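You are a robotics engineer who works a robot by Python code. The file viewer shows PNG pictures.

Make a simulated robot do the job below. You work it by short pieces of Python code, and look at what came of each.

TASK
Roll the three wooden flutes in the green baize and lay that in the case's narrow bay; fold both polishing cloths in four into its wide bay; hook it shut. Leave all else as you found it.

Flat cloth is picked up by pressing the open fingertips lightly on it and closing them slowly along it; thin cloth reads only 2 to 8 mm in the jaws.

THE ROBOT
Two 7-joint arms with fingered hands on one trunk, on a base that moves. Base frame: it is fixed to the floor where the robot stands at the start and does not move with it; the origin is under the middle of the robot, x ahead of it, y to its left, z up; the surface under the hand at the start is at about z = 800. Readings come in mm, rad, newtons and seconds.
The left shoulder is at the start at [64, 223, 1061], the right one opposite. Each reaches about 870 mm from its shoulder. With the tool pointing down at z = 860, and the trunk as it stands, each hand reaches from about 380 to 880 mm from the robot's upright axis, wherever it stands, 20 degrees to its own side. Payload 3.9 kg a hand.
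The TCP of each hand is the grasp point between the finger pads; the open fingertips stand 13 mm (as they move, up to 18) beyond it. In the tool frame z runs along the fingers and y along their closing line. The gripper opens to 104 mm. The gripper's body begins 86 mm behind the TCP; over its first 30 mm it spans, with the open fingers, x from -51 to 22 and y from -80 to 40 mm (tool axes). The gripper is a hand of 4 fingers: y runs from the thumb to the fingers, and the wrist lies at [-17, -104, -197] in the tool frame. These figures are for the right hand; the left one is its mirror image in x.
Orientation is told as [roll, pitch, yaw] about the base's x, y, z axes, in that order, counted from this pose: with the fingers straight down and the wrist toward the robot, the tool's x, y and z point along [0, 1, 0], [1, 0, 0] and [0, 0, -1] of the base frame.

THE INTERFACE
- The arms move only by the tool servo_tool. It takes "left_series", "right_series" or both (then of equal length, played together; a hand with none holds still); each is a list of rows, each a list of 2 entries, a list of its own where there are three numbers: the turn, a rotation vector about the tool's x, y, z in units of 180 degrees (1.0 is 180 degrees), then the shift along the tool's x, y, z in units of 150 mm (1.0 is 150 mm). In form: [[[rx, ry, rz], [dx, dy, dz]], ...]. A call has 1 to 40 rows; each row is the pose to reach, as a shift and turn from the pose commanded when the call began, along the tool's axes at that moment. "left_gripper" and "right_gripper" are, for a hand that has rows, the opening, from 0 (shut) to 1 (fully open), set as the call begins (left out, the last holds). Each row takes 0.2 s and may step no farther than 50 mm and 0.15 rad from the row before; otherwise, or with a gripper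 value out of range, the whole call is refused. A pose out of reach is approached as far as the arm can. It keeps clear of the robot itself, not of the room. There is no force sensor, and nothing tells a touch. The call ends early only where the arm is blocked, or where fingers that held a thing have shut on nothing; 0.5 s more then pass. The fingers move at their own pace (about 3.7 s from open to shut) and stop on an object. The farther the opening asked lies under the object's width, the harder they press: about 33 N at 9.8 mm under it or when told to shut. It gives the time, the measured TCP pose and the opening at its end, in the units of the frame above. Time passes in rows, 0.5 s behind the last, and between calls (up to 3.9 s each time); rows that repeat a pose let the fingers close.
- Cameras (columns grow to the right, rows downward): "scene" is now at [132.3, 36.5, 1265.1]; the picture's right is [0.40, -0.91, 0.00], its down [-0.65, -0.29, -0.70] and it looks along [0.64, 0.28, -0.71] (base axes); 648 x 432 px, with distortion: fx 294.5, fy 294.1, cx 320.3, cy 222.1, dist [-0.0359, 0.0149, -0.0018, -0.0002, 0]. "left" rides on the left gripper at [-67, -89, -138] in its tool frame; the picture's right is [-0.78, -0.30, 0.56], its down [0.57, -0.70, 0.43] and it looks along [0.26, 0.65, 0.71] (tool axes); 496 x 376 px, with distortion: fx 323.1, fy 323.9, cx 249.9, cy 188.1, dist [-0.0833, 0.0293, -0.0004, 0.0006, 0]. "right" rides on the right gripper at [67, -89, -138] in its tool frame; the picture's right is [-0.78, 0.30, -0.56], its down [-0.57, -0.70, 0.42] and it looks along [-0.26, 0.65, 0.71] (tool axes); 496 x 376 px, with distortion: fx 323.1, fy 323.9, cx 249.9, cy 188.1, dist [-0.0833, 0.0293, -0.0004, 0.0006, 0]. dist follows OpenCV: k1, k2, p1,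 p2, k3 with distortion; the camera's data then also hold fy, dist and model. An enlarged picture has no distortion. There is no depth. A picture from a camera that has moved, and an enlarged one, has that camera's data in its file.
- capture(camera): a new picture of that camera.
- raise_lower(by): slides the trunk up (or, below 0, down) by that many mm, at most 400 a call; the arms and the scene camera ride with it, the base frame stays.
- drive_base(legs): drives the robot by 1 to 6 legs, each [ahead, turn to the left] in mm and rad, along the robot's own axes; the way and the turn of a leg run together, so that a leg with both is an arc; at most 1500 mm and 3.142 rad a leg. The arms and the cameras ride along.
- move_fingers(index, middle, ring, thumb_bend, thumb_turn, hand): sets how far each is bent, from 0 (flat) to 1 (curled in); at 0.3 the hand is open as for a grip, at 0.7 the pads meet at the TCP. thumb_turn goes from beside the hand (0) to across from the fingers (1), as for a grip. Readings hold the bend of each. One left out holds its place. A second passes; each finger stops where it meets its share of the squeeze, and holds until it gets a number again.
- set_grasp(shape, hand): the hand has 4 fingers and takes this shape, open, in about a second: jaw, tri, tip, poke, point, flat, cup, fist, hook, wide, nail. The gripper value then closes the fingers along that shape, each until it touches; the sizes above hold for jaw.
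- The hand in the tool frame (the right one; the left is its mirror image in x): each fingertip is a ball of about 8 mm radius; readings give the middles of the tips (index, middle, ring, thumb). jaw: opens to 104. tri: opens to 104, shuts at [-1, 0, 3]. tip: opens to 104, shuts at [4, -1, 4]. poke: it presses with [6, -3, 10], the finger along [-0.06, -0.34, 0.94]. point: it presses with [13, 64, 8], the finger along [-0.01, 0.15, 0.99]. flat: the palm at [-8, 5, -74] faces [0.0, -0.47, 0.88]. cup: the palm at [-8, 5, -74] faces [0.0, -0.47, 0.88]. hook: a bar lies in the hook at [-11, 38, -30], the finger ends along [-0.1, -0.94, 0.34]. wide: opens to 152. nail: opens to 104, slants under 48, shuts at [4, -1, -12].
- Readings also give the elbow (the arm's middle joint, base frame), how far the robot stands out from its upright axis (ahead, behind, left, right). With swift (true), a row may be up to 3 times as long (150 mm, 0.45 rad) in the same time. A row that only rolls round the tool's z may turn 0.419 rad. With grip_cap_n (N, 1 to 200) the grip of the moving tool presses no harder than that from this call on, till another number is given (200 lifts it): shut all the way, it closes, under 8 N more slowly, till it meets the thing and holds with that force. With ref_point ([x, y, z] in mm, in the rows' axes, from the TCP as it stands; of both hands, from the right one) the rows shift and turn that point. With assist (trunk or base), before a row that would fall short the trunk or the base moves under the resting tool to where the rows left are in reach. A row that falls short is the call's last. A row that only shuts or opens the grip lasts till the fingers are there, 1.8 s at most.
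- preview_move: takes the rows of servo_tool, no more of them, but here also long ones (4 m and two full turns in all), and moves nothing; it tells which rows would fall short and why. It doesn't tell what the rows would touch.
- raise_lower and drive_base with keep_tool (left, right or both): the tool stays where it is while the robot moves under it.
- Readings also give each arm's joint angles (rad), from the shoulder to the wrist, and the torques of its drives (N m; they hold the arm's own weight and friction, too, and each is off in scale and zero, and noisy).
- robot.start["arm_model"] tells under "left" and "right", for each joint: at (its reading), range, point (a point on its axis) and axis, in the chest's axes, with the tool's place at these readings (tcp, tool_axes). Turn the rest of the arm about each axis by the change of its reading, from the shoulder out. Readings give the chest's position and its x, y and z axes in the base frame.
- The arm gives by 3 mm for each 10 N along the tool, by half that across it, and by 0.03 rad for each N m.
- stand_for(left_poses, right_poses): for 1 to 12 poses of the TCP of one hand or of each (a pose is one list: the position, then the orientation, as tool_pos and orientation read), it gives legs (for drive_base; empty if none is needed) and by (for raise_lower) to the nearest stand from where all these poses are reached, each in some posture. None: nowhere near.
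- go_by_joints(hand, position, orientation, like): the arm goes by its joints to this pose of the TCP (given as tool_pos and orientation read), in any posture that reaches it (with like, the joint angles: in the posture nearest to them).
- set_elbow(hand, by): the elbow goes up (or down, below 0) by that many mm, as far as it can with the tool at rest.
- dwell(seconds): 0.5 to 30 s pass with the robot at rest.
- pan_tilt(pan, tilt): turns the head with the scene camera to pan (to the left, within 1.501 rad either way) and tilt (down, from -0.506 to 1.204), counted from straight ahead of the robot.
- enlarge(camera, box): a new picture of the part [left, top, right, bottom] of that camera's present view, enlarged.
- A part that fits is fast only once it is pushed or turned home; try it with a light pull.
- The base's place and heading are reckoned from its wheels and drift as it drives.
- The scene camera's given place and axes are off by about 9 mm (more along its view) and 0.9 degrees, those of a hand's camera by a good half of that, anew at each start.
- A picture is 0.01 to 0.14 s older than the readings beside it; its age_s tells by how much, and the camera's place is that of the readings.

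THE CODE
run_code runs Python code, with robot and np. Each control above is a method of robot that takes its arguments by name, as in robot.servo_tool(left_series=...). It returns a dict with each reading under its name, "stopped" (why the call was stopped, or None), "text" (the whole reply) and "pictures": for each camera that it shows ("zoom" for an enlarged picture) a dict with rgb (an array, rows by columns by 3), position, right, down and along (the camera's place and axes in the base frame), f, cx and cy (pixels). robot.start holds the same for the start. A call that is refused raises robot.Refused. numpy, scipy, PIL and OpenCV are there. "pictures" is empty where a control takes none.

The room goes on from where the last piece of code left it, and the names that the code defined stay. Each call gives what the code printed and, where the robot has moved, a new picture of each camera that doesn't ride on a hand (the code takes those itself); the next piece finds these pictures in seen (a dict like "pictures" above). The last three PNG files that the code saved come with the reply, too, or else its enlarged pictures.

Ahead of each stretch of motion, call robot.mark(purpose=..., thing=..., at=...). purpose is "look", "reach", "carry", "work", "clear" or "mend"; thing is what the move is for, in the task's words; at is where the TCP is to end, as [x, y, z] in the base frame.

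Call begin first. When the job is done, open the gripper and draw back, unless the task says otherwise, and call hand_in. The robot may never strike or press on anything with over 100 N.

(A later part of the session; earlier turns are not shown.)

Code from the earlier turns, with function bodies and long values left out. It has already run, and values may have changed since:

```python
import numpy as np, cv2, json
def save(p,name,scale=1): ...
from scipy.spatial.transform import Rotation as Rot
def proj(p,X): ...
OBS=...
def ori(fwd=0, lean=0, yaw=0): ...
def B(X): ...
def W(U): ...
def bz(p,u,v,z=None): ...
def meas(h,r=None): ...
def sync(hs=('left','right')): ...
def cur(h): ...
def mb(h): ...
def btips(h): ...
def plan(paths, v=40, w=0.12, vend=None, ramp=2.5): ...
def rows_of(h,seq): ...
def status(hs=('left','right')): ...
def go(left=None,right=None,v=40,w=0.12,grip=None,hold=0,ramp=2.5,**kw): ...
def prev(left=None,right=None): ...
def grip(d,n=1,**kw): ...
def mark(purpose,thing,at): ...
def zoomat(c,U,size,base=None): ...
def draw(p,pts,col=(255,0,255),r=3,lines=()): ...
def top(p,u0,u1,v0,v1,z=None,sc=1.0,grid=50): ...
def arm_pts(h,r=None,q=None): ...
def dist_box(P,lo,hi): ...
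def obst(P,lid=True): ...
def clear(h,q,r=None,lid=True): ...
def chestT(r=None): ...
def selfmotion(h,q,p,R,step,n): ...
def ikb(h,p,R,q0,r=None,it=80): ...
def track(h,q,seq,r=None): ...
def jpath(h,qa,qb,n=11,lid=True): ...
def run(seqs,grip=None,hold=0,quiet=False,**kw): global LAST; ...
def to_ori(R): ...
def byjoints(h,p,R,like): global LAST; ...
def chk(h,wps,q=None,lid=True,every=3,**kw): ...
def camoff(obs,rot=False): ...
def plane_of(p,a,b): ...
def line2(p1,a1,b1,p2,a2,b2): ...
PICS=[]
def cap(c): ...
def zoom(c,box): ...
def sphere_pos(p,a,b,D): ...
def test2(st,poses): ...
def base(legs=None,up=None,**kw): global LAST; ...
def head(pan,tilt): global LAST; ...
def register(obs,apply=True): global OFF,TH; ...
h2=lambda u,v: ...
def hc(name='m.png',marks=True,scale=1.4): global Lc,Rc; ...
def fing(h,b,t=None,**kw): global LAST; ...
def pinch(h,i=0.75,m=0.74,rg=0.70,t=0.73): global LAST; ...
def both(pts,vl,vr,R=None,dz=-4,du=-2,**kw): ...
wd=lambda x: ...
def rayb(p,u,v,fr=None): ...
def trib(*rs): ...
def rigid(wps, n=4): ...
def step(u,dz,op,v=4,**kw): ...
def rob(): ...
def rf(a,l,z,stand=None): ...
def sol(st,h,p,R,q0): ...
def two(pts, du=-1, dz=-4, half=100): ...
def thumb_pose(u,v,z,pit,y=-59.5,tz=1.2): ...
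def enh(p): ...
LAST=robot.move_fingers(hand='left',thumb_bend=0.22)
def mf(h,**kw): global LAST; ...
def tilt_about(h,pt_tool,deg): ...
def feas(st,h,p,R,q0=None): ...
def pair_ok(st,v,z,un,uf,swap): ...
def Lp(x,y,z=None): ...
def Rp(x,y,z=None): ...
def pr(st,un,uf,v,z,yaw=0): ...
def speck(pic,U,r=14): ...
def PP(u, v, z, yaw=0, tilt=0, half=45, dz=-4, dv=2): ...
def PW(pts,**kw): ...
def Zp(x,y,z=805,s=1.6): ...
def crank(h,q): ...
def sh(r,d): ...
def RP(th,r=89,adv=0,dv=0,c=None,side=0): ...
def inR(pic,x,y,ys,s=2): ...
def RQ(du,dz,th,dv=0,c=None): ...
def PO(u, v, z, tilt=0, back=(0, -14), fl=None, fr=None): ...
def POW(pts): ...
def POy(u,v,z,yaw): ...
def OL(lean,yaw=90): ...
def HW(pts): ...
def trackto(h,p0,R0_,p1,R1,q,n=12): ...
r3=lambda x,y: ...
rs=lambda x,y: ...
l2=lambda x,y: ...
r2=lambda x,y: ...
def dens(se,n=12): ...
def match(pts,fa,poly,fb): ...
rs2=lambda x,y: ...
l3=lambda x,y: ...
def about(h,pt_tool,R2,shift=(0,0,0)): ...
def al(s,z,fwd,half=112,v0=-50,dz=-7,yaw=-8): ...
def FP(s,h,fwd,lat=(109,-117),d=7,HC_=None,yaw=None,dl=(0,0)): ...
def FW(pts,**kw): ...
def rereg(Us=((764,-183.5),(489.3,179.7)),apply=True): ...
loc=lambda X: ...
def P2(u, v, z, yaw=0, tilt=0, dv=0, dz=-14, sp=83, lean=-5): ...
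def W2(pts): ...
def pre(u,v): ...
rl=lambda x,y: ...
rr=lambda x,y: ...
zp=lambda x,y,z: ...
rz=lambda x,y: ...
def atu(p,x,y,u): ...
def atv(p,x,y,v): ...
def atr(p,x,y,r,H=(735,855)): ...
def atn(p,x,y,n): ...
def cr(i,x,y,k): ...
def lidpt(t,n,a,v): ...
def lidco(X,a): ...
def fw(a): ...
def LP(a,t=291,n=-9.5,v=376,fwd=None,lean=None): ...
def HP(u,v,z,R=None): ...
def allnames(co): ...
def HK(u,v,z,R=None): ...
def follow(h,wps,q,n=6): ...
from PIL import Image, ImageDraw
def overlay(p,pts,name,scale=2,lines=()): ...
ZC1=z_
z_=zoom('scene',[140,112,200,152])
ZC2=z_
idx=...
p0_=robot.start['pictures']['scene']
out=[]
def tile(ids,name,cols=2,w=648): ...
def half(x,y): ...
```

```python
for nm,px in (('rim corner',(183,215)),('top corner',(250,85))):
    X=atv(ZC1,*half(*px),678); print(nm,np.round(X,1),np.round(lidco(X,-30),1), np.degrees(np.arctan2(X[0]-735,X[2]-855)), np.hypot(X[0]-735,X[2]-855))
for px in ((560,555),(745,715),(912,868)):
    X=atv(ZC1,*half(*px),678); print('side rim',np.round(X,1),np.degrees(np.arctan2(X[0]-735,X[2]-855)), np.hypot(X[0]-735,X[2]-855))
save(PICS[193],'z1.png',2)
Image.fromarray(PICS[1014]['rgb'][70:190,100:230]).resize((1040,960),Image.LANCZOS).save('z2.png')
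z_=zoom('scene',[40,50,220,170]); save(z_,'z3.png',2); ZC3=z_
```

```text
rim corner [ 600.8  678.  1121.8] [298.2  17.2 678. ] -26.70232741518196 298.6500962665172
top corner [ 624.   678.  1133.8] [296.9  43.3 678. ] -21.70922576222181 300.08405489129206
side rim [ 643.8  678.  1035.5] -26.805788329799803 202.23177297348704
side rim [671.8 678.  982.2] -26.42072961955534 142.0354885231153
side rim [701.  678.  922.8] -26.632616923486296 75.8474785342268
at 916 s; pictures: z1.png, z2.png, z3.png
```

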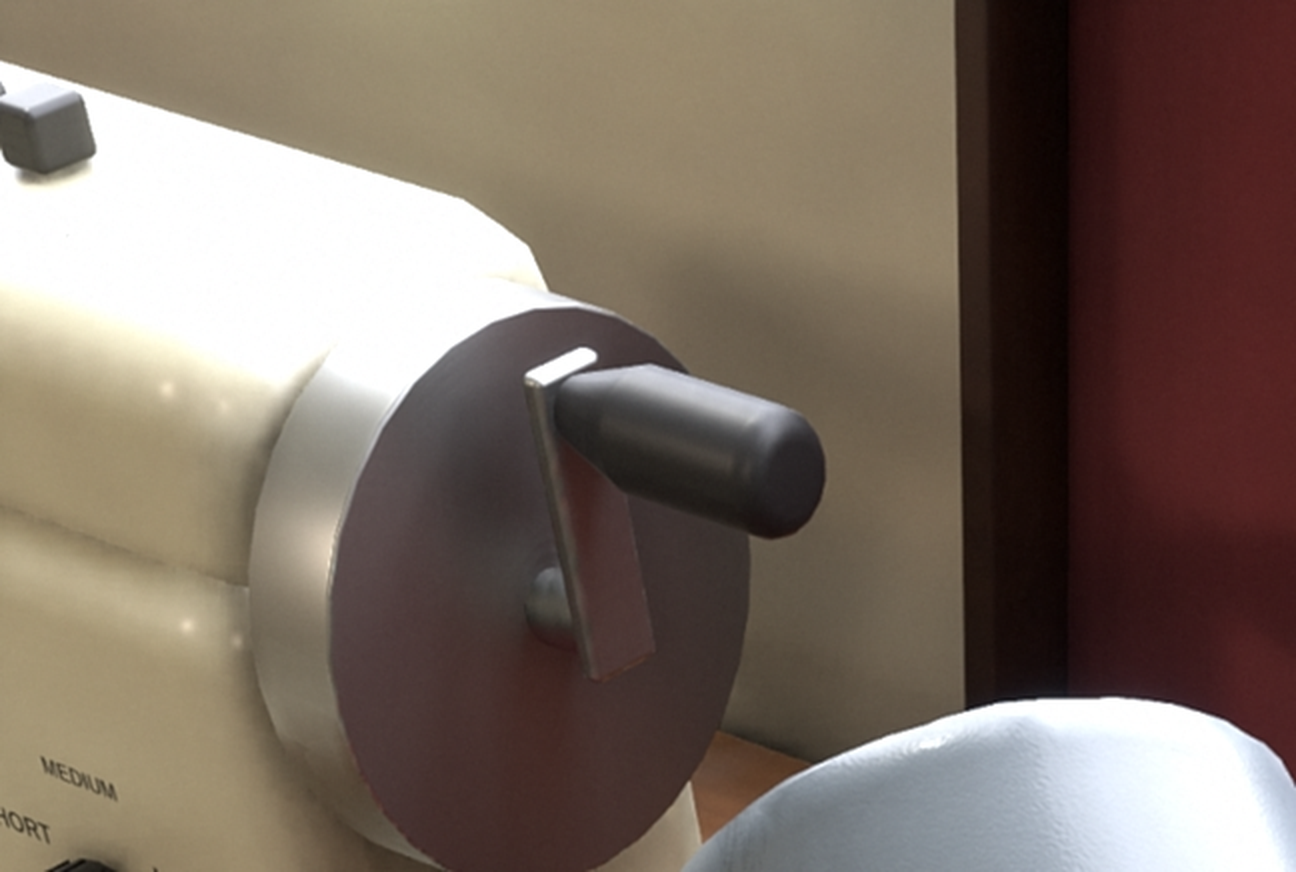

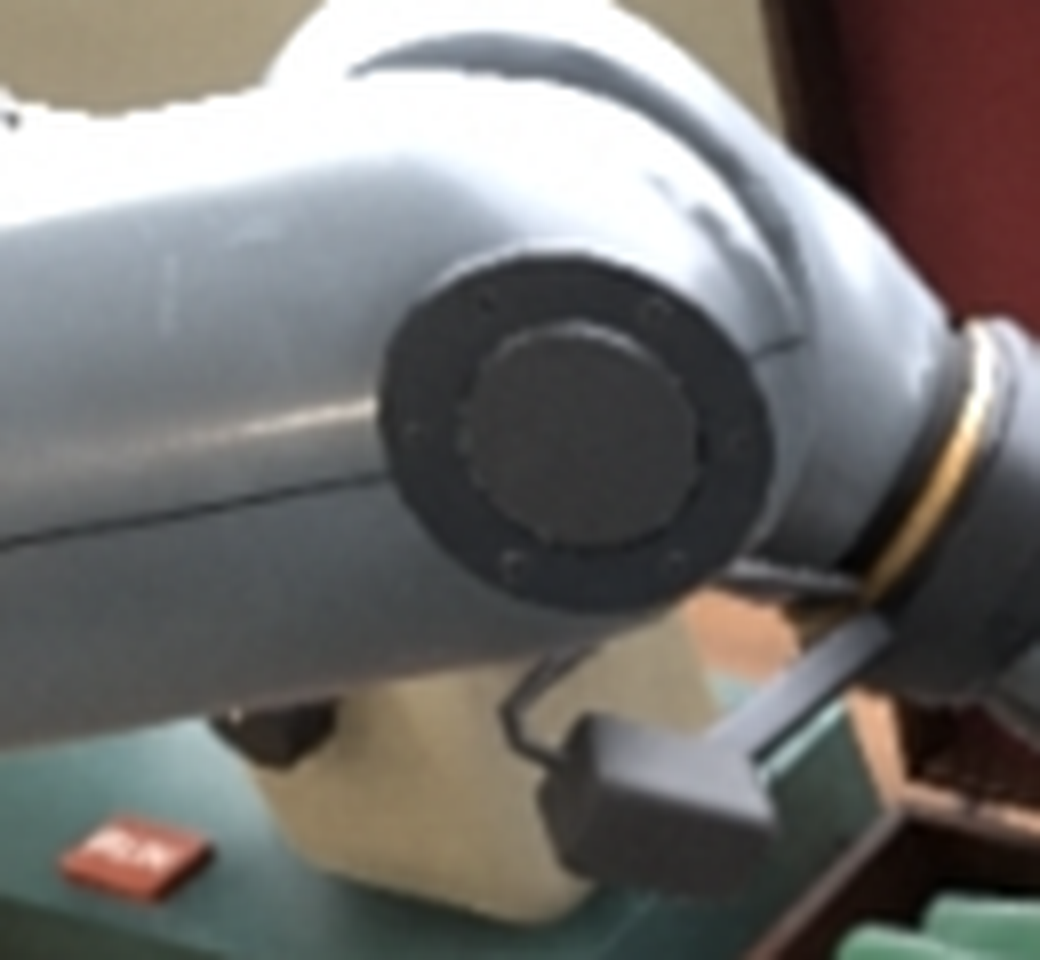

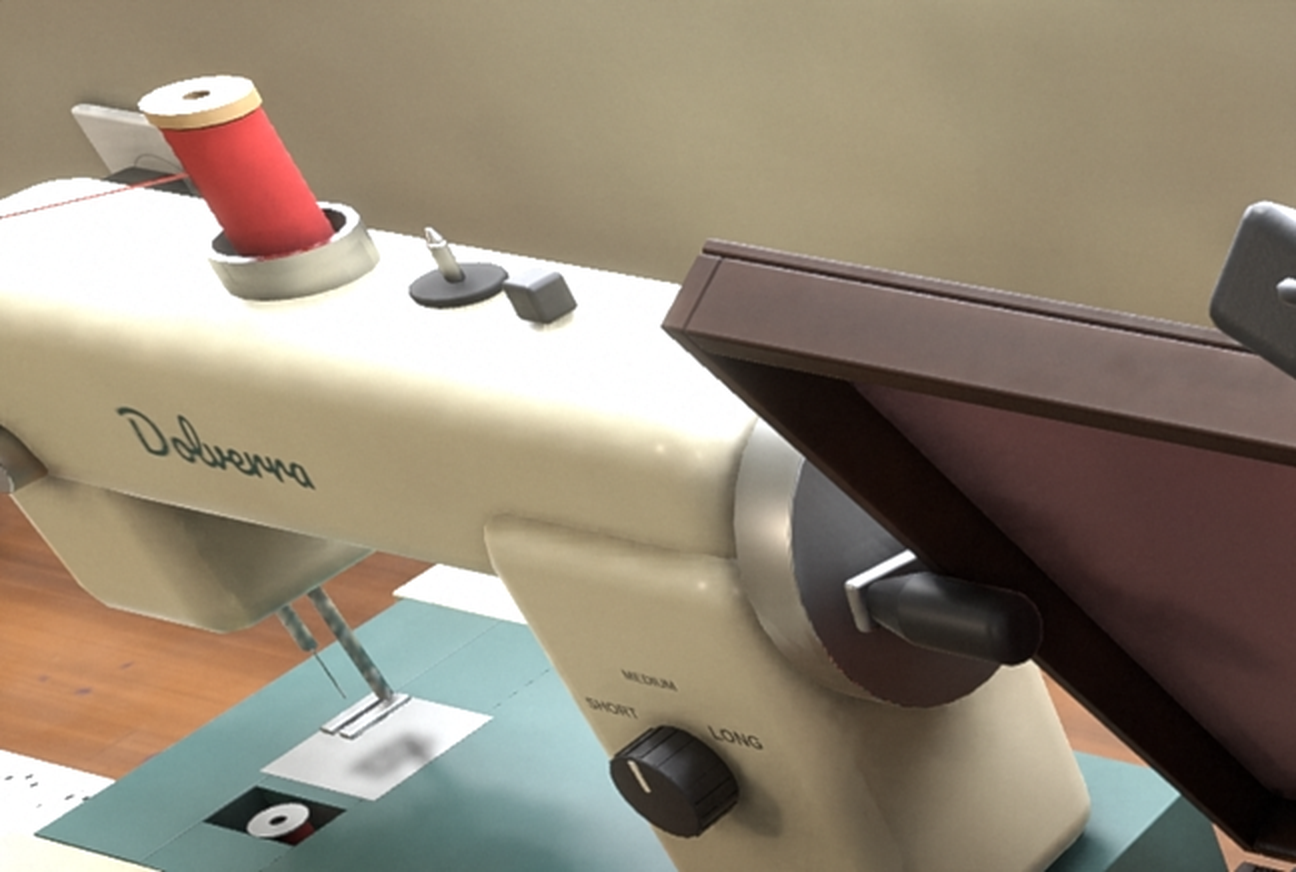

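```python
def at_n(p,px,n,a=-26.7):
    o,d=rayb(p,*px); nn=lidpt(0,1,a,0)-lidpt(0,0,a,0); s_=(n-(o-lidpt(0,0,a,0))@nn)/(d@nn); return o+s_*d
for n_ in (-9,-10.5,-12):
    print(n_,'tip centre',np.round(at_n(ZC2,half(897,540),n_),1),'root',np.round(at_n(ZC2,half(455,455),n_),1))
o,d=rayb(ZC2,*half(720,392)); o2,d2=rayb(ZC2,*half(690,608)); print('diam',np.linalg.norm(d/np.linalg.norm(d)-d2/np.linalg.norm(d2))*np.linalg.norm(at_n(ZC2,half(705,500),-10.5)-o))
z_=zoom('scene',[120,140,240,220]); save(z_,'z1.png',2); ZC4=z_
save(PICS[686],'z2.png',2.5)
Image.fromarray(PICS[1018]['rgb'][70:190,100:230]).resize((1040,960),Image.LANCZOS).save('z3.png')
```

```text
-9 tip centre [ 644.3  648.8 1015.4] root [ 645.6  704.9 1012.7]
-10.5 tip centre [ 641.4  645.6 1017.8] root [ 642.7  701.3 1015.2]
-12 tip centre [ 638.5  642.4 1020.2] root [ 639.8  697.7 1017.6]
diam 21.388550164809566
at 918 s; pictures: z1.png, z2.png, z3.png
```

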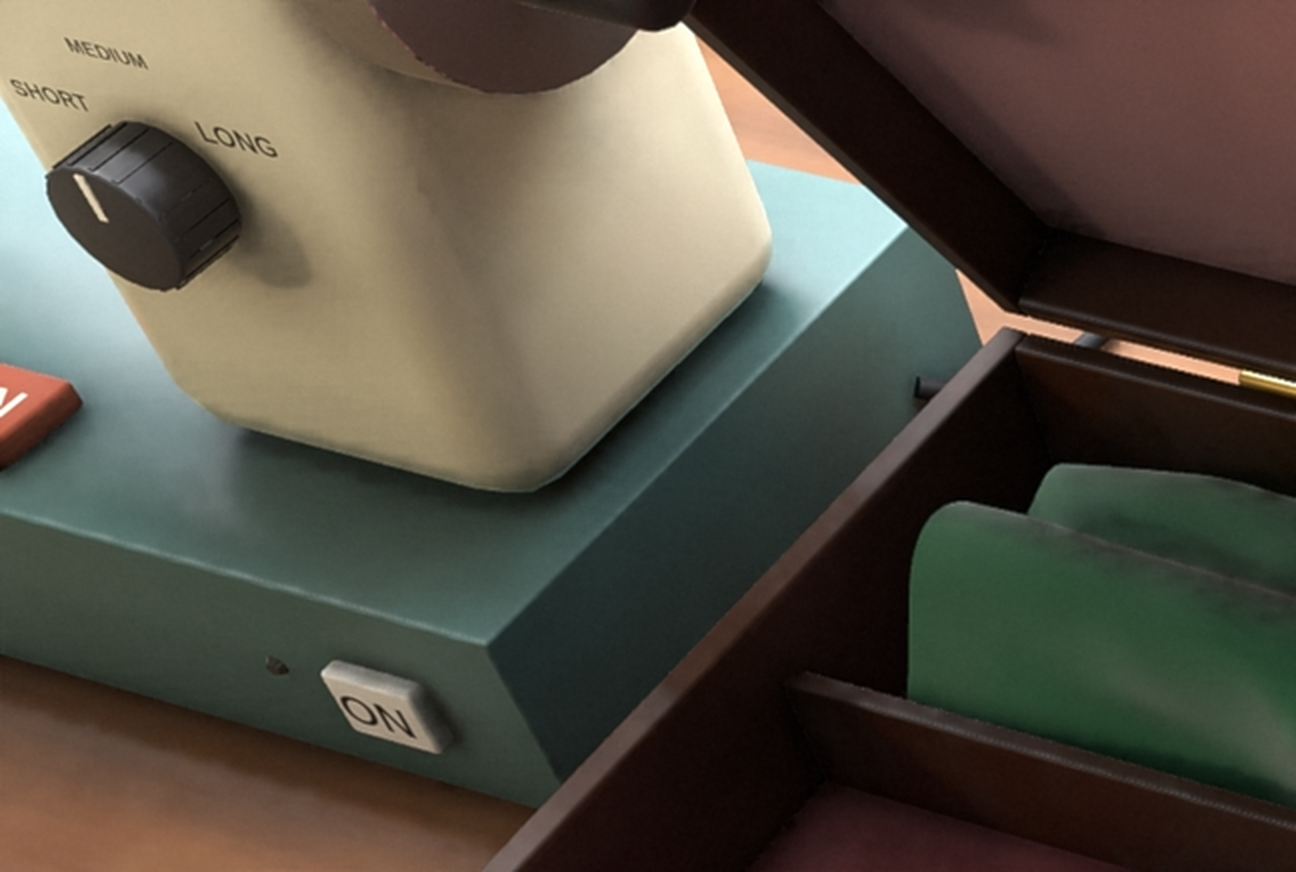

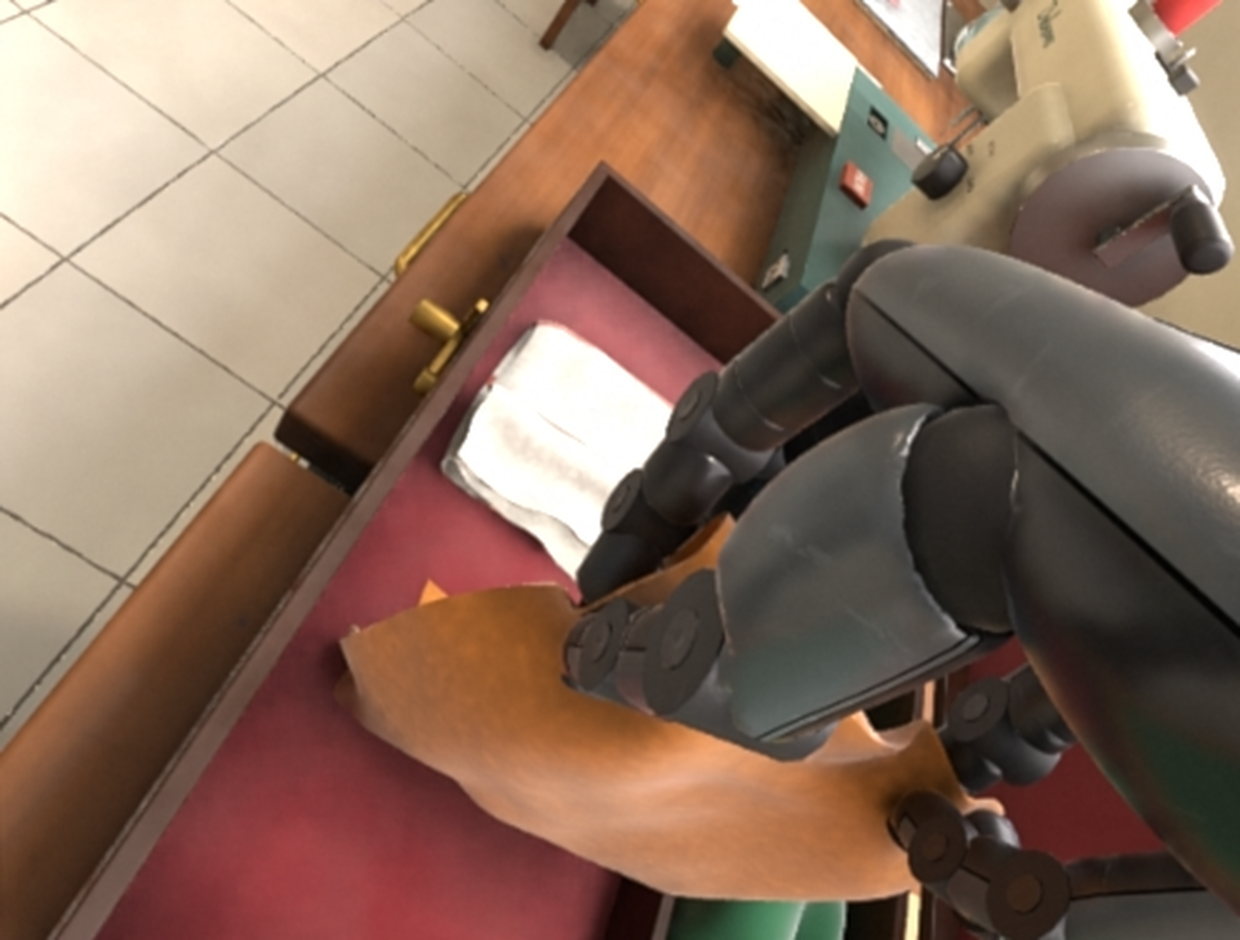

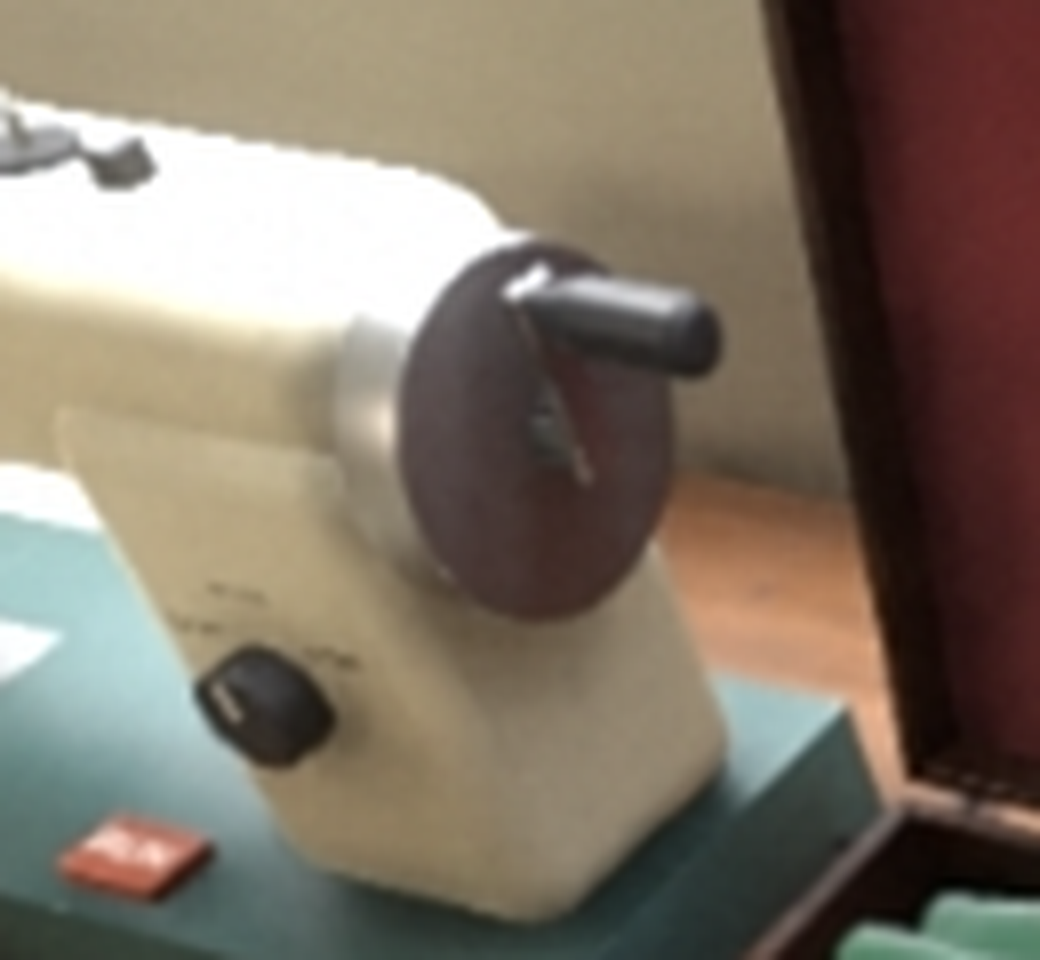

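```python
A_=bz(ZC4,*half(0,655),797); B2=bz(ZC4,*half(538,806),797); print('front foot',np.round(A_,1),np.round(B2,1))
uf=(A_[0]+B2[0])/2
print('front right top',np.round(atu(ZC4,*half(488,643),uf),1)); print('ON',np.round(atu(ZC4,*half(320,668),uf-4),1),np.round(atu(ZC4,*half(440,752),uf-4),1))
zt=atu(ZC4,*half(488,643),uf)[2]; print('back right top',np.round(bz(ZC4,*half(905,228),zt),1))
print('case back left',np.round(bz(ZC4,*half(1005,328),854),1),'rim',np.round(bz(ZC4,*half(485,870),854),1),'divider',np.round(atv(ZC4,*half(790,680),670),1))
P8=PICS[1018]
for px in ((744,420),(793,428),(805,362),(757,352)): print('rack',np.round(bz(P8,*half(*px),803),1))
for px in ((0,378),(72,308),(180,360),(98,428)): print('board',np.round(bz(P8,*half(*px),zt),1))
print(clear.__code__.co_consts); print(OBS)
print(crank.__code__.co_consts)
```

```text
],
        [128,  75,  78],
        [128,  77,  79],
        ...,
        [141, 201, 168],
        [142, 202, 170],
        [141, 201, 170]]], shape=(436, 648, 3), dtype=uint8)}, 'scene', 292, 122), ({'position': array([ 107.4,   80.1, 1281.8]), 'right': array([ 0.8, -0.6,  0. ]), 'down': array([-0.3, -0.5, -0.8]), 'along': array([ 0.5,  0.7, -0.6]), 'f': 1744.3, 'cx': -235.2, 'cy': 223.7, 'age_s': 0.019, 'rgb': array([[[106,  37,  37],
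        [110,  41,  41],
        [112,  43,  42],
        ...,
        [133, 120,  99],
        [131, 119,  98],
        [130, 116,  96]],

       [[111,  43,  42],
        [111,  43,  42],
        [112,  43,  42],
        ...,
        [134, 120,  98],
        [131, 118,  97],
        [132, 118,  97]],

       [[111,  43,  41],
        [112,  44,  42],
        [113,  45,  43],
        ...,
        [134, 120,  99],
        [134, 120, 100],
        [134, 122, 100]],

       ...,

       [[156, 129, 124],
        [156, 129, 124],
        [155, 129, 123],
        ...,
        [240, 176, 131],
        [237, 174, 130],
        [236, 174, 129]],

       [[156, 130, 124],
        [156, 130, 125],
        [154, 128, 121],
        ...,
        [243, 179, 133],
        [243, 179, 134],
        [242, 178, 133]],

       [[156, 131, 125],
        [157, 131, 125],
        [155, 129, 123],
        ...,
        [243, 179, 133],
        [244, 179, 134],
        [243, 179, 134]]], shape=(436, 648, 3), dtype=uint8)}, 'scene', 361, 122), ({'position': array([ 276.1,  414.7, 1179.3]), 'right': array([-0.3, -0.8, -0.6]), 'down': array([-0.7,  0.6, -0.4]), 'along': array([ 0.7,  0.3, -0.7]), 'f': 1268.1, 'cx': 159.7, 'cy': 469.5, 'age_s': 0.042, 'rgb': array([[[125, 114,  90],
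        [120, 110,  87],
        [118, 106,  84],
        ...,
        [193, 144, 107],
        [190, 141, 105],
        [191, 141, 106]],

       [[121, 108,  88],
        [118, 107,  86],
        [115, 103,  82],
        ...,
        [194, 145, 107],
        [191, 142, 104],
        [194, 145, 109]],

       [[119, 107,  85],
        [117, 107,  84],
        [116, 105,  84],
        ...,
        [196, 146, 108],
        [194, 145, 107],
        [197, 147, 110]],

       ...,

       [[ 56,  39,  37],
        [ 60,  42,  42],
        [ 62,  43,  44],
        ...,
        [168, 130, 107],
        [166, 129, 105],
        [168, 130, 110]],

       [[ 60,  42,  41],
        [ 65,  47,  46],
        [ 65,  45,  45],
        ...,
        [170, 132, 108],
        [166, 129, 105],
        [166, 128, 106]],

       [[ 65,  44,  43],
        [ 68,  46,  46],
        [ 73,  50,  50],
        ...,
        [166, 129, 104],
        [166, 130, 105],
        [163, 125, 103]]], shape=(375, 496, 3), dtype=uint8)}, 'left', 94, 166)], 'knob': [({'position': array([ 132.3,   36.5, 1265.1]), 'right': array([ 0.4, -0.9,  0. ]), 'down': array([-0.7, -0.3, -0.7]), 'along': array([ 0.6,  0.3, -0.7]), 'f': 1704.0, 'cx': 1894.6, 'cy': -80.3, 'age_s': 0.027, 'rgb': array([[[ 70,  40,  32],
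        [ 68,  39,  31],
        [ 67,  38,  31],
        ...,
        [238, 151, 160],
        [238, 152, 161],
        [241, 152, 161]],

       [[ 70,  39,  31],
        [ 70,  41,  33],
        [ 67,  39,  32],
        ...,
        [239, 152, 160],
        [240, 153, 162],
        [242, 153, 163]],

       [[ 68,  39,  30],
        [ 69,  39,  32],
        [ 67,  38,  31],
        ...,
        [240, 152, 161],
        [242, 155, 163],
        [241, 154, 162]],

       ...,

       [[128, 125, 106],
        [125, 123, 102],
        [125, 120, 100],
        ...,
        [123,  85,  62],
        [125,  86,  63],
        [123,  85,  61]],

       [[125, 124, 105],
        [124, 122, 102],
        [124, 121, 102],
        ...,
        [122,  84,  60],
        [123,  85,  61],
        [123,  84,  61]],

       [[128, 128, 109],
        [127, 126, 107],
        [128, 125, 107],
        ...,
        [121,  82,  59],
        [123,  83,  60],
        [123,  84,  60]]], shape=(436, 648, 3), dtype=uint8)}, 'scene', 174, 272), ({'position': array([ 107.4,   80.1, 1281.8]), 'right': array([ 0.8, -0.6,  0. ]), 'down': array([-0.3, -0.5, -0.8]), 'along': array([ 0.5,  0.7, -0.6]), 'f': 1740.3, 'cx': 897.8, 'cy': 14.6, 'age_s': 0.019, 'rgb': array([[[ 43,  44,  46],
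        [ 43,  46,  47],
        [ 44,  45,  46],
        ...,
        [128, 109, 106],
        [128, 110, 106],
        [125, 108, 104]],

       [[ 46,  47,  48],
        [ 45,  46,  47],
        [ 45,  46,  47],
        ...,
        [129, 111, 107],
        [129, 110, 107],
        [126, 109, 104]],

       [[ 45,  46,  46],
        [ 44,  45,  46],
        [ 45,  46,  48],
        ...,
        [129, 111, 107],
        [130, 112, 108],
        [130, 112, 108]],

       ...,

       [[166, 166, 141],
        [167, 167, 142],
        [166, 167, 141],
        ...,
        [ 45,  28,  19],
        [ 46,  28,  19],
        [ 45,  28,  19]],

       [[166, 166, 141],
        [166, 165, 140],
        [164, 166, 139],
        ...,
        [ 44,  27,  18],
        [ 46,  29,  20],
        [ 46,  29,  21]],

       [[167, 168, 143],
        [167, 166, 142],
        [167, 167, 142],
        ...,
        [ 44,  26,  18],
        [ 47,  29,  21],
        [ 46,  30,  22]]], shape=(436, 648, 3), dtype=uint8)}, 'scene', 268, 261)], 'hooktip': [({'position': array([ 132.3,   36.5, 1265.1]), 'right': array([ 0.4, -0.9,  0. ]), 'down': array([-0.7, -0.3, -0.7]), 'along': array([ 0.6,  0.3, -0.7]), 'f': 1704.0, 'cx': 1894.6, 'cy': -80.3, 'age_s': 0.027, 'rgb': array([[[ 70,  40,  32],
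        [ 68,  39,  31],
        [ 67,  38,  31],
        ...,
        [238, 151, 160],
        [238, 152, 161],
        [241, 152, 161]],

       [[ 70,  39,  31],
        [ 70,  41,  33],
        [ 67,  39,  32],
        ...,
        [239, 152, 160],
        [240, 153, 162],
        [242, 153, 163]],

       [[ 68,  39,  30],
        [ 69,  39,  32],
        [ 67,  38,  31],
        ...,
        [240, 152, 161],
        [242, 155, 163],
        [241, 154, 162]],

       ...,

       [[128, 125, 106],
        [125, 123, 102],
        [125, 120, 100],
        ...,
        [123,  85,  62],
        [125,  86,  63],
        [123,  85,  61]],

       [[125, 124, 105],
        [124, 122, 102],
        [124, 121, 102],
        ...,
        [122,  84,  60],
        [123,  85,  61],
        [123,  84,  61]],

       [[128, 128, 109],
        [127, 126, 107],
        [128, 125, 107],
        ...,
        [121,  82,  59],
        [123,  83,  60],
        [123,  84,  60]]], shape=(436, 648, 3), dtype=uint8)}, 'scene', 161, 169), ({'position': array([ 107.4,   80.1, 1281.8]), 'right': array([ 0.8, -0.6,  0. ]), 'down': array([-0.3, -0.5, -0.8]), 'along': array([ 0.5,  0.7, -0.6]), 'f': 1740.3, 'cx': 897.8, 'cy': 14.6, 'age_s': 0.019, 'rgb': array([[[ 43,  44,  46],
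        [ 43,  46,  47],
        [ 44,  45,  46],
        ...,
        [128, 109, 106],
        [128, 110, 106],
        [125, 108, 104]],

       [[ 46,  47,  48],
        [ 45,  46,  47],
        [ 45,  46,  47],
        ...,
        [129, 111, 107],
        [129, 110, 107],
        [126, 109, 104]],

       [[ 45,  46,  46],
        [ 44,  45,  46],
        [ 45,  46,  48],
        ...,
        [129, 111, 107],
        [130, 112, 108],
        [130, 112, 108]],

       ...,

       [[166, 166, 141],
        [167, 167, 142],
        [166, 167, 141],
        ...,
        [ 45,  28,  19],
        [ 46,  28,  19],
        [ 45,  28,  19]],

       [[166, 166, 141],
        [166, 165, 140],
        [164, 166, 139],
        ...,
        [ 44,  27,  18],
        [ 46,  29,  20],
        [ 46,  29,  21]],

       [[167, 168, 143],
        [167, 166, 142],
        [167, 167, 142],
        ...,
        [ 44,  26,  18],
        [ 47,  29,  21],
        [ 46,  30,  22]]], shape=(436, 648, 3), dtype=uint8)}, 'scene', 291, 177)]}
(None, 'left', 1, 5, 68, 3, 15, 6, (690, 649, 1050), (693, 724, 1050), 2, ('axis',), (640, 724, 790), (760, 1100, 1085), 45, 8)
at 918 s; pictures: none, as the robot has not moved
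```

```python
print('front foot',np.round(A_,1),np.round(B2,1))
print('front right top',np.round(atu(ZC4,*half(488,643),uf),1)); print('ON',np.round(atu(ZC4,*half(320,668),uf-4),1),np.round(atu(ZC4,*half(440,752),uf-4),1))
print('back right top',np.round(bz(ZC4,*half(905,228),zt),1))
print('case back left',np.round(bz(ZC4,*half(1005,328),854),1),'rim',np.round(bz(ZC4,*half(485,870),854),1),'divider',np.round(atv(ZC4,*half(790,680),670),1))
for px in ((744,420),(793,428),(805,362),(757,352)): print('rack',np.round(bz(P8,*half(*px),803),1))
for px in ((0,378),(72,308),(180,360),(98,428)): print('board',np.round(bz(P8,*half(*px),zt),1))
```

```text
front foot [586.8 905.2 797. ] [588.9 738.9 797. ]
front right top [587.8 722.7 859.1]
ON [583.8 779.4 836.2] [583.8 754.8 815.7]
back right top [753.6 723.2 859.1]
case back left [731.4 679.7 854. ] rim [532.9 681.5 854. ] divider [617.2 670.  836.9]
rack [775.8 241.5 803. ]
rack [782.8 178.4 803. ]
rack [918.3 184.5 803. ]
rack [917.2 254.5 803. ]
board [ 476.2 1153.7  859.1]
board [ 617.6 1209.9  859.1]
board [581.7 961.6 859.1]
board [454.1 952.8 859.1]
at 918 s; pictures: none, as the robot has not moved
```

```python
def seg(a,b,r,n=5): return [(*(np.array(a,float)*(1-s_)+np.array(b,float)*s_),r) for s_ in np.linspace(0,1,n)]
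HM=[]
for x0,x1 in ((-12,-12),(11,11),(35,35)):
    HM+=seg((x1,60,3),(x1,64,-25),9,3)+seg((x1,64,-25),(x0,35,-75),11,4)+seg((x0,35,-75),(x0*0.7+5,-30,-125),16,4)
HM+=seg((0,-58,-35),(0,-45,-70),14,3)+seg((0,-45,-70),(5,-45,-110),24,3)+seg((10,-50,-135),(17,-104,-197),36,3)+[(17,-104,-197,58),(-67,-89,-138,28)]
HM=np.array(HM); HT=np.array(seg((0,-60,1),(0,-62,-25),9,4))
def dbox(P,lo,hi): return np.linalg.norm(np.maximum(np.maximum(np.array(lo)-P,P-np.array(hi)),0),axis=1)
def dseg(P,a,b):
    a=np.array(a,float);b=np.array(b,float);s_=np.clip((P-a)@(b-a)/((b-a)@(b-a)),0,1);return np.linalg.norm(P-a-s_[:,None]*(b-a),axis=1)
def mach(P,ck=(641,1017)):
    d={'mbase':dbox(P,(582,723,790),(754,1100,864)),'pillar':dbox(P,(636,738,859),(735,860,1085)),'marm':dbox(P,(636,735,985),(735,1100,1085)),'dial':np.linalg.norm(P-(622,815,925),axis=1)-25,
       'board':dbox(P,(450,945,797),(600,1200,862))}
    rr=np.maximum(np.hypot(P[:,0]-683,P[:,2]-1012)-52,0); d['wheel']=np.hypot(rr,np.maximum(np.maximum(700-P[:,1],P[:,1]-738),0))
    d['crank']=dseg(P,(ck[0],654,ck[1]),(ck[0],705,ck[1]))-11
    return d
def handclear(p,R,a=-22,dv=0):
    M=np.vstack([HM,HT]); P=p+M[:,:3]@R.T; r=M[:,3]; d=mach(P)
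    Lc_=np.array([lidco(X,a) for X in P]); d['lid']=dbox(Lc_,(0,0,243+dv),(300,30,679+dv))
    d['bench']=dbox(P,(395,-1000,700),(960,1500,797))
    o={k:float(np.min(v-r)) for k,v in d.items()}
    o['case']=float(np.min(dbox(P[:len(HM)],(437,245+dv,797),(732,679+dv,854))-r[:len(HM)]))
    return o
SHL=np.array([101,367,1157.]); res=[]
for up in (550,565,580):
  for f_ in range(20,70,10):
    for l_ in range(-20,45,10):
      for y_ in range(-100,-10,10):
        R_=ori(f_,l_,y_); p_,_=HK(up,689,834,R_); w_=p_+R_@[17,-104,-197]
        if np.linalg.norm(w_-SHL)>605 or R_[1,2]>-0.2: continue
        c1=handclear(p_,R_); c2=handclear(p_+[0,-42,0],R_,dv=-40); c1['bench']+=10;c2['bench']+=10; c1['case']+=12; c2['case']+=12
        res.append((min(min(c1.values()),min(c2.values())),up,f_,l_,y_,round(np.linalg.norm(w_-SHL)),min(c1,key=c1.get),np.round(R_[:,2],2).tolist(),np.round(R_[:,1],2).tolist()))
for up in (550,565,580):
    for r_ in sorted([r for r in res if r[1]==up],reverse=True)[:5]: print(np.round(r_[0],1),*r_[1:])
```

```text
24.7 550 50 -10 -30 604 case [0.57, -0.53, -0.63] [0.56, -0.32, 0.77]
23.5 550 40 -10 -30 595 case [0.46, -0.47, -0.75] [0.66, -0.38, 0.64]
23.3 550 50 0 -40 600 case [0.59, -0.49, -0.64] [0.49, -0.41, 0.77]
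22.2 550 50 10 -50 597 case [0.62, -0.47, -0.63] [0.41, -0.49, 0.77]
22.0 550 60 -10 -20 586 case [0.74, -0.45, -0.49] [0.47, -0.17, 0.87]
22.2 565 50 10 -50 605 case [0.62, -0.47, -0.63] [0.41, -0.49, 0.77]
21.6 565 40 0 -40 596 case [0.49, -0.41, -0.77] [0.59, -0.49, 0.64]
21.4 565 50 20 -60 604 case [0.66, -0.45, -0.6] [0.32, -0.56, 0.77]
21.1 565 60 0 -30 591 case [0.75, -0.43, -0.5] [0.43, -0.25, 0.87]
20.7 565 60 -10 -20 593 pillar [0.74, -0.45, -0.49] [0.47, -0.17, 0.87]
18.3 580 50 10 -40 584 mbase [0.69, -0.35, -0.63] [0.49, -0.41, 0.77]
18.2 580 30 30 -80 603 mbase [0.57, -0.34, -0.75] [0.15, -0.85, 0.5]
18.1 580 40 20 -60 596 mbase [0.6, -0.35, -0.72] [0.38, -0.66, 0.64]
18.1 580 40 40 -80 601 case [0.72, -0.37, -0.59] [0.13, -0.75, 0.64]
17.9 580 40 30 -70 596 case [0.66, -0.35, -0.66] [0.26, -0.72, 0.64]
at 918 s; pictures: none, as the robot has not moved
```

```python
Rps=ori(36,24,-68); print(np.round(Rps,2))
lp=[HK(400,680,885,ori(46,0,-52)),HK(490,712,872,ori(40,16,-62)),HK(566,700,841,Rps)]
p0,R0=cur('left')
for p1,R1 in lp+[HK(566,645,841,Rps)]:
    rv=Rot.from_matrix(R0.T@R1).as_rotvec()
    for s_ in (0.5,1):
        c_=handclear(p0+(p1-p0)*s_+[4,2,-6],R0@Rot.from_rotvec(rv*s_).as_matrix(),a=-27); print({k:round(v) for k,v in c_.items() if v<45})
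    p0,R0=p1,R1
qL=np.array(LAST['left_joint angles'])
for q,e,mg in follow('left',lp+[HK(566,645,841,Rps)],qL): print(np.round(q,2).tolist(),round(e,1),round(mg,2),clear('left',q,None,False),crank('left',q)[:2])
prev(left=lp+[HK(566,645,841,Rps)])
```

```text
[[ 0.8  0.3  0.6]
 [ 0.6 -0.8 -0.3]
 [ 0.3  0.6 -0.7]]
{}
{}
{'case': 44}
{}
{'mbase': 43, 'bench': 44, 'case': 34}
{'mbase': 15, 'bench': 29, 'case': 21}
{'mbase': 35, 'bench': 29, 'case': -3}
{'bench': 29, 'case': -5}
[-0.11, 0.78, 0.64, 1.54, 2.19, -1.66, -1.27] 0.0 0.35 {'case': 148, 'bench': 146, 'wall': 575} (311, 255)
[0.13, 0.82, 0.47, 1.34, 2.03, -1.58, -1.5] 0.0 0.43 {'case': 128, 'bench': 139, 'wall': 498} (240, 178)
[0.32, 0.76, 0.33, 1.18, 1.88, -1.51, -1.68] 0.0 0.5 {'case': 91, 'bench': 111, 'wall': 428} (180, 108)
[0.2, 0.68, 0.32, 1.45, 1.85, -1.41, -1.58] 0.0 0.6 {'case': 61, 'bench': 111, 'wall': 428} (175, 109)
every row is in reach
left fingertips at the last pose, as now bent (base frame): [[358.0, 722.0, 904.0], [371.0, 740.0, 912.0], [381.0, 759.0, 923.0], [299.0, 803.0, 840.0]]
at 920 s; pictures: scene
```

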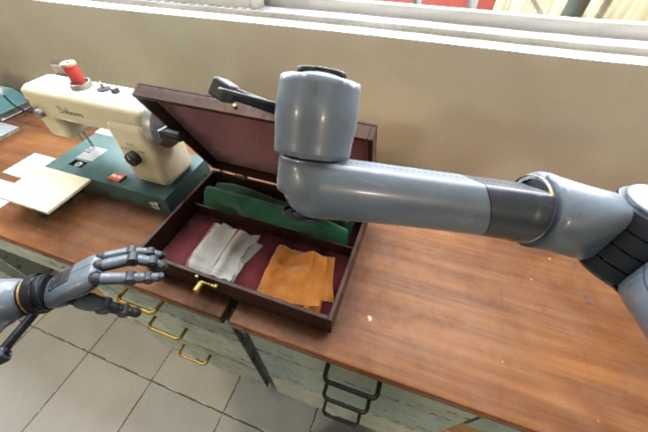

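```python
mark('mend','case (lid is blocked by the sewing machine crank)',lp[-1][0])
r_=go(left=lp,right=[LP(-28,t=288),LP(-25,t=287),LP(-22,t=287)],v=30,w=0.1)
status(); print(btips('left')); print(LAST['left_bend'],LAST['left_joint torques'])
TQ0=np.array(LAST['left_joint torques'])
hc()
z_=zoom('scene',[100,80,265,190]); save(z_,'z1.png',2); ZD1=z_
z_=zoom('scene',[130,170,220,230]); save(z_,'z2.png',1.5); ZD2=z_
```

```text
stopped: None {} t 923.8 chest 1159.3
l tcp [583.4 655.8 876.4] dev [-0.2  0.5 -0.6] rot dev 0.004 w 95.6 elbow [180.  586.4 980. ] q [0.32, 0.77, 0.32, 1.18, 1.9, -1.51, -1.69]
r tcp [ 651.6  384.6 1120. ] dev [-0.8  1.2 -0.4] rot dev 0.007 w 40.5 elbow [ 503.5  -56.9 1142.9] q [1.36, 0.53, -1.1, 1.86, 0.46, -1.43, 1.84]
l tcp [583.4 655.8 876.4] dev [-0.2  0.5 -0.6] rot dev 0.004 w 95.6 elbow [180.  586.4 980. ] q [0.32, 0.77, 0.32, 1.18, 1.9, -1.51, -1.69]
r tcp [ 651.6  384.6 1120. ] dev [-0.8  1.2 -0.4] rot dev 0.007 w 40.5 elbow [ 503.5  -56.9 1142.9] q [1.36, 0.53, -1.1, 1.86, 0.46, -1.43, 1.84]
[[593.2 604.7 904.2]
 [611.7 616.  911.5]
 [628.5 631.1 923.3]
 [566.3 701.1 840.3]]
[0.31, 0.3, 0.3, 0.36, 0.98] [14.0, 13.25, 5.29, 6.56, 0.69, 0.26, -0.02]
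at 927 s; pictures: scene, m.png, z1.png, z2.png
```

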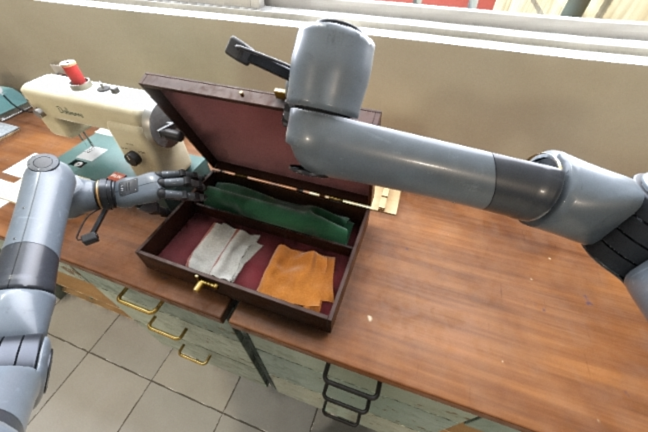

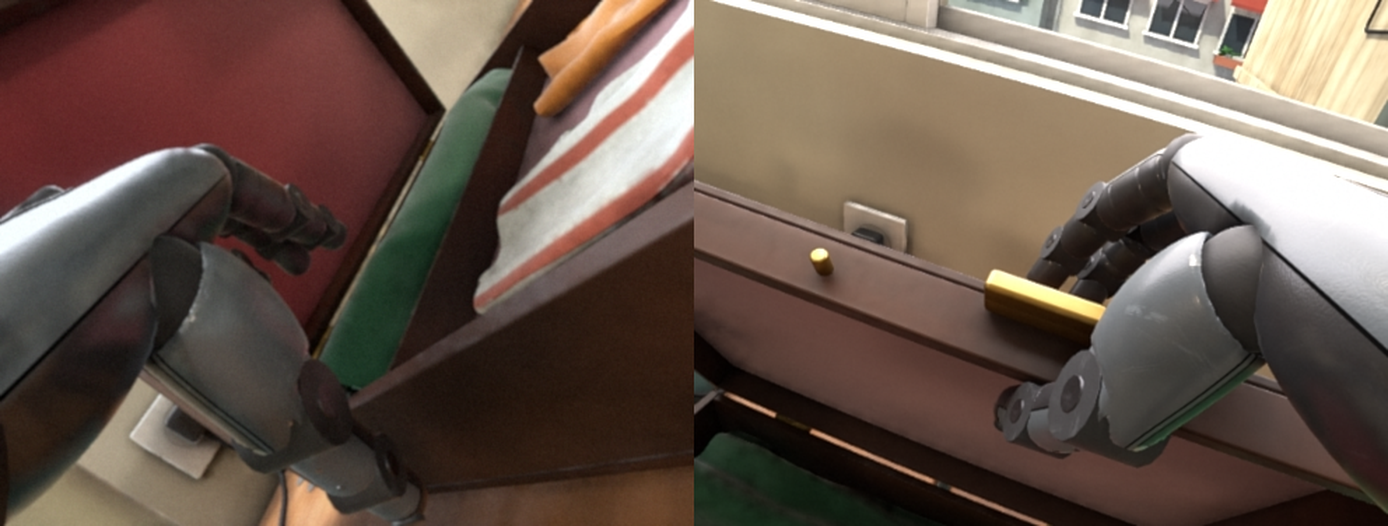

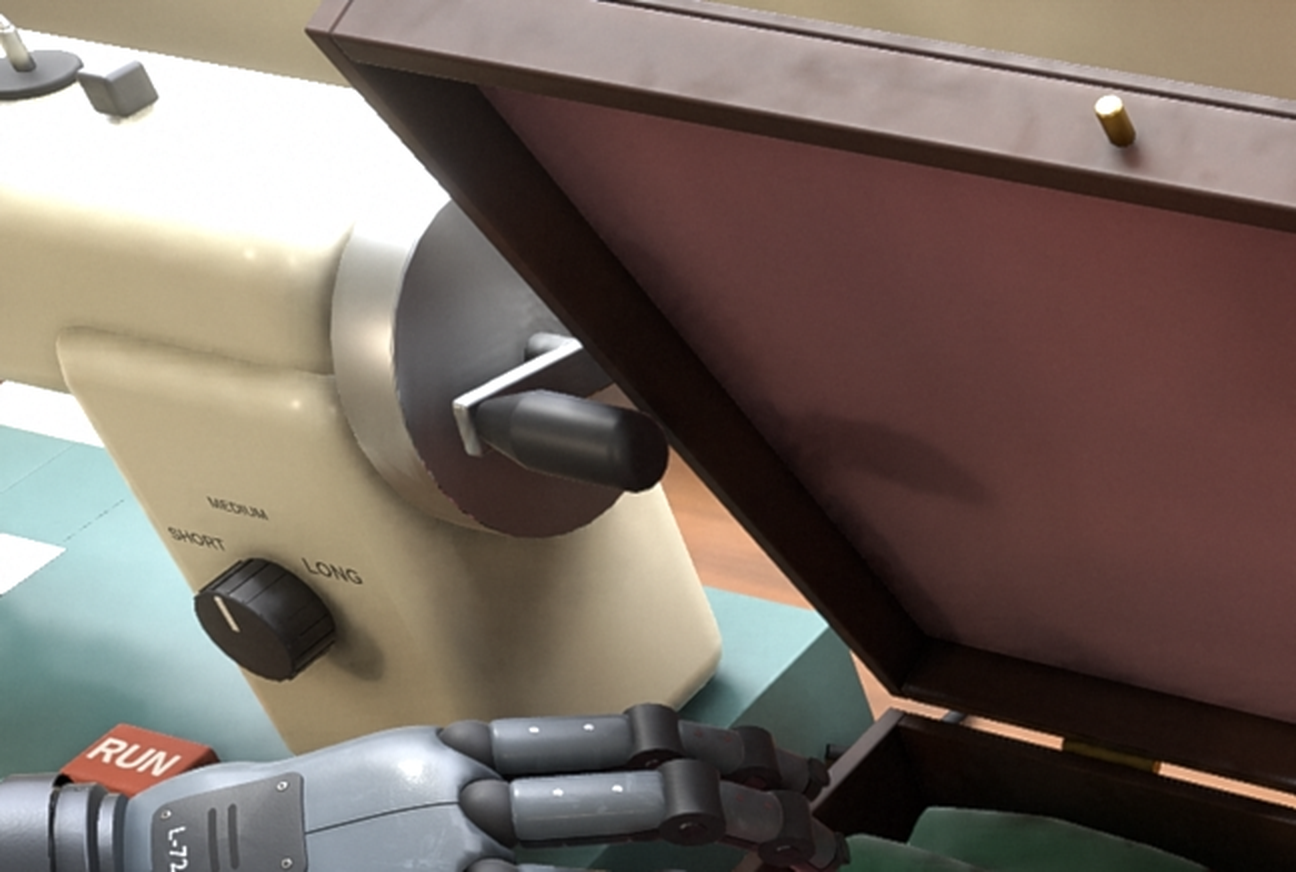

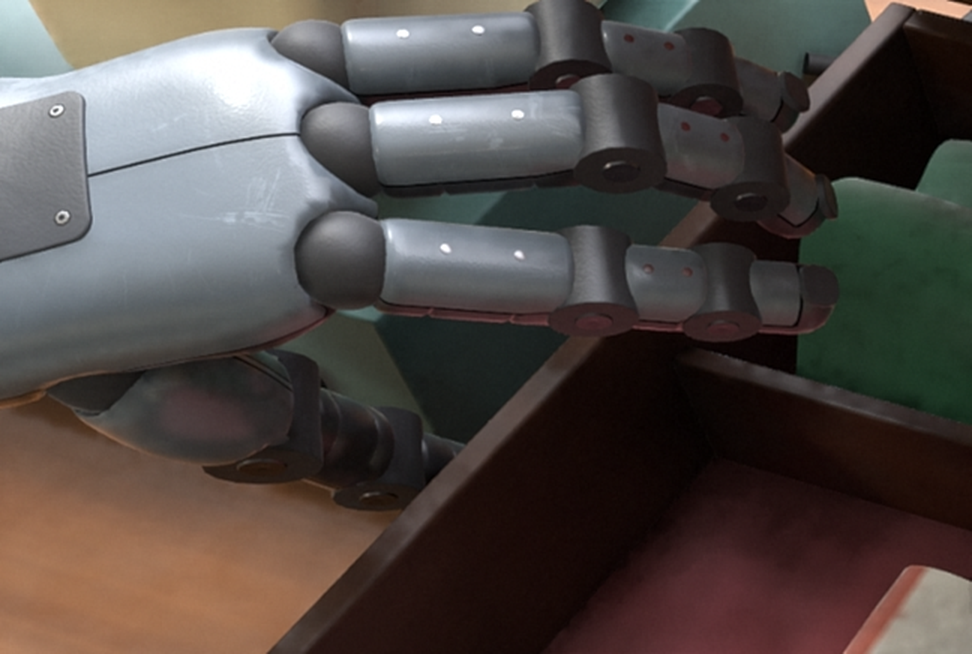

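```python
ZE0=zoom('scene',[290,290,350,340])
mark('mend','case',HK(566,679,841,Rps)[0])
r_=go(left=[HK(566,679,841,Rps)],v=5,w=0.1)
status(('left',)); print(btips('left')[3]); print(LAST['left_bend'],np.round(np.array(LAST['left_joint torques'])-TQ0,2))
ZE1=zoom('scene',[290,290,350,340]); 
z_=zoom('scene',[130,170,220,230]); save(z_,'z2.png',1.5); ZD3=z_
M_=Image.new('RGB',(ZE0['rgb'].shape[1]*2,ZE0['rgb'].shape[0])); M_.paste(Image.fromarray(ZE0['rgb']),(0,0)); M_.paste(Image.fromarray(ZE1['rgb']),(ZE0['rgb'].shape[1],0)); M_.save('z1.png')
```

```text
stopped: None {} t 931.1 chest 1159.6
l tcp [582.4 637.9 876.2] dev [-1.2  3.5 -0.8] rot dev 0.008 w 103.0 elbow [166.3 584.1 973.1] q [0.26, 0.76, 0.29, 1.28, 1.92, -1.45, -1.66]
l tcp [582.4 637.9 876.2] dev [-1.2  3.5 -0.8] rot dev 0.008 w 103.0 elbow [166.3 584.1 973.1] q [0.26, 0.76, 0.29, 1.28, 1.92, -1.45, -1.66]
[564.2 686.5 839.6]
[0.31, 0.3, 0.3, 0.29, 0.98] [-1.  -3.3 -1.2  1.3  1.2 -0.5  0.3]
at 932 s; pictures: scene, z2.png, z1.png
```

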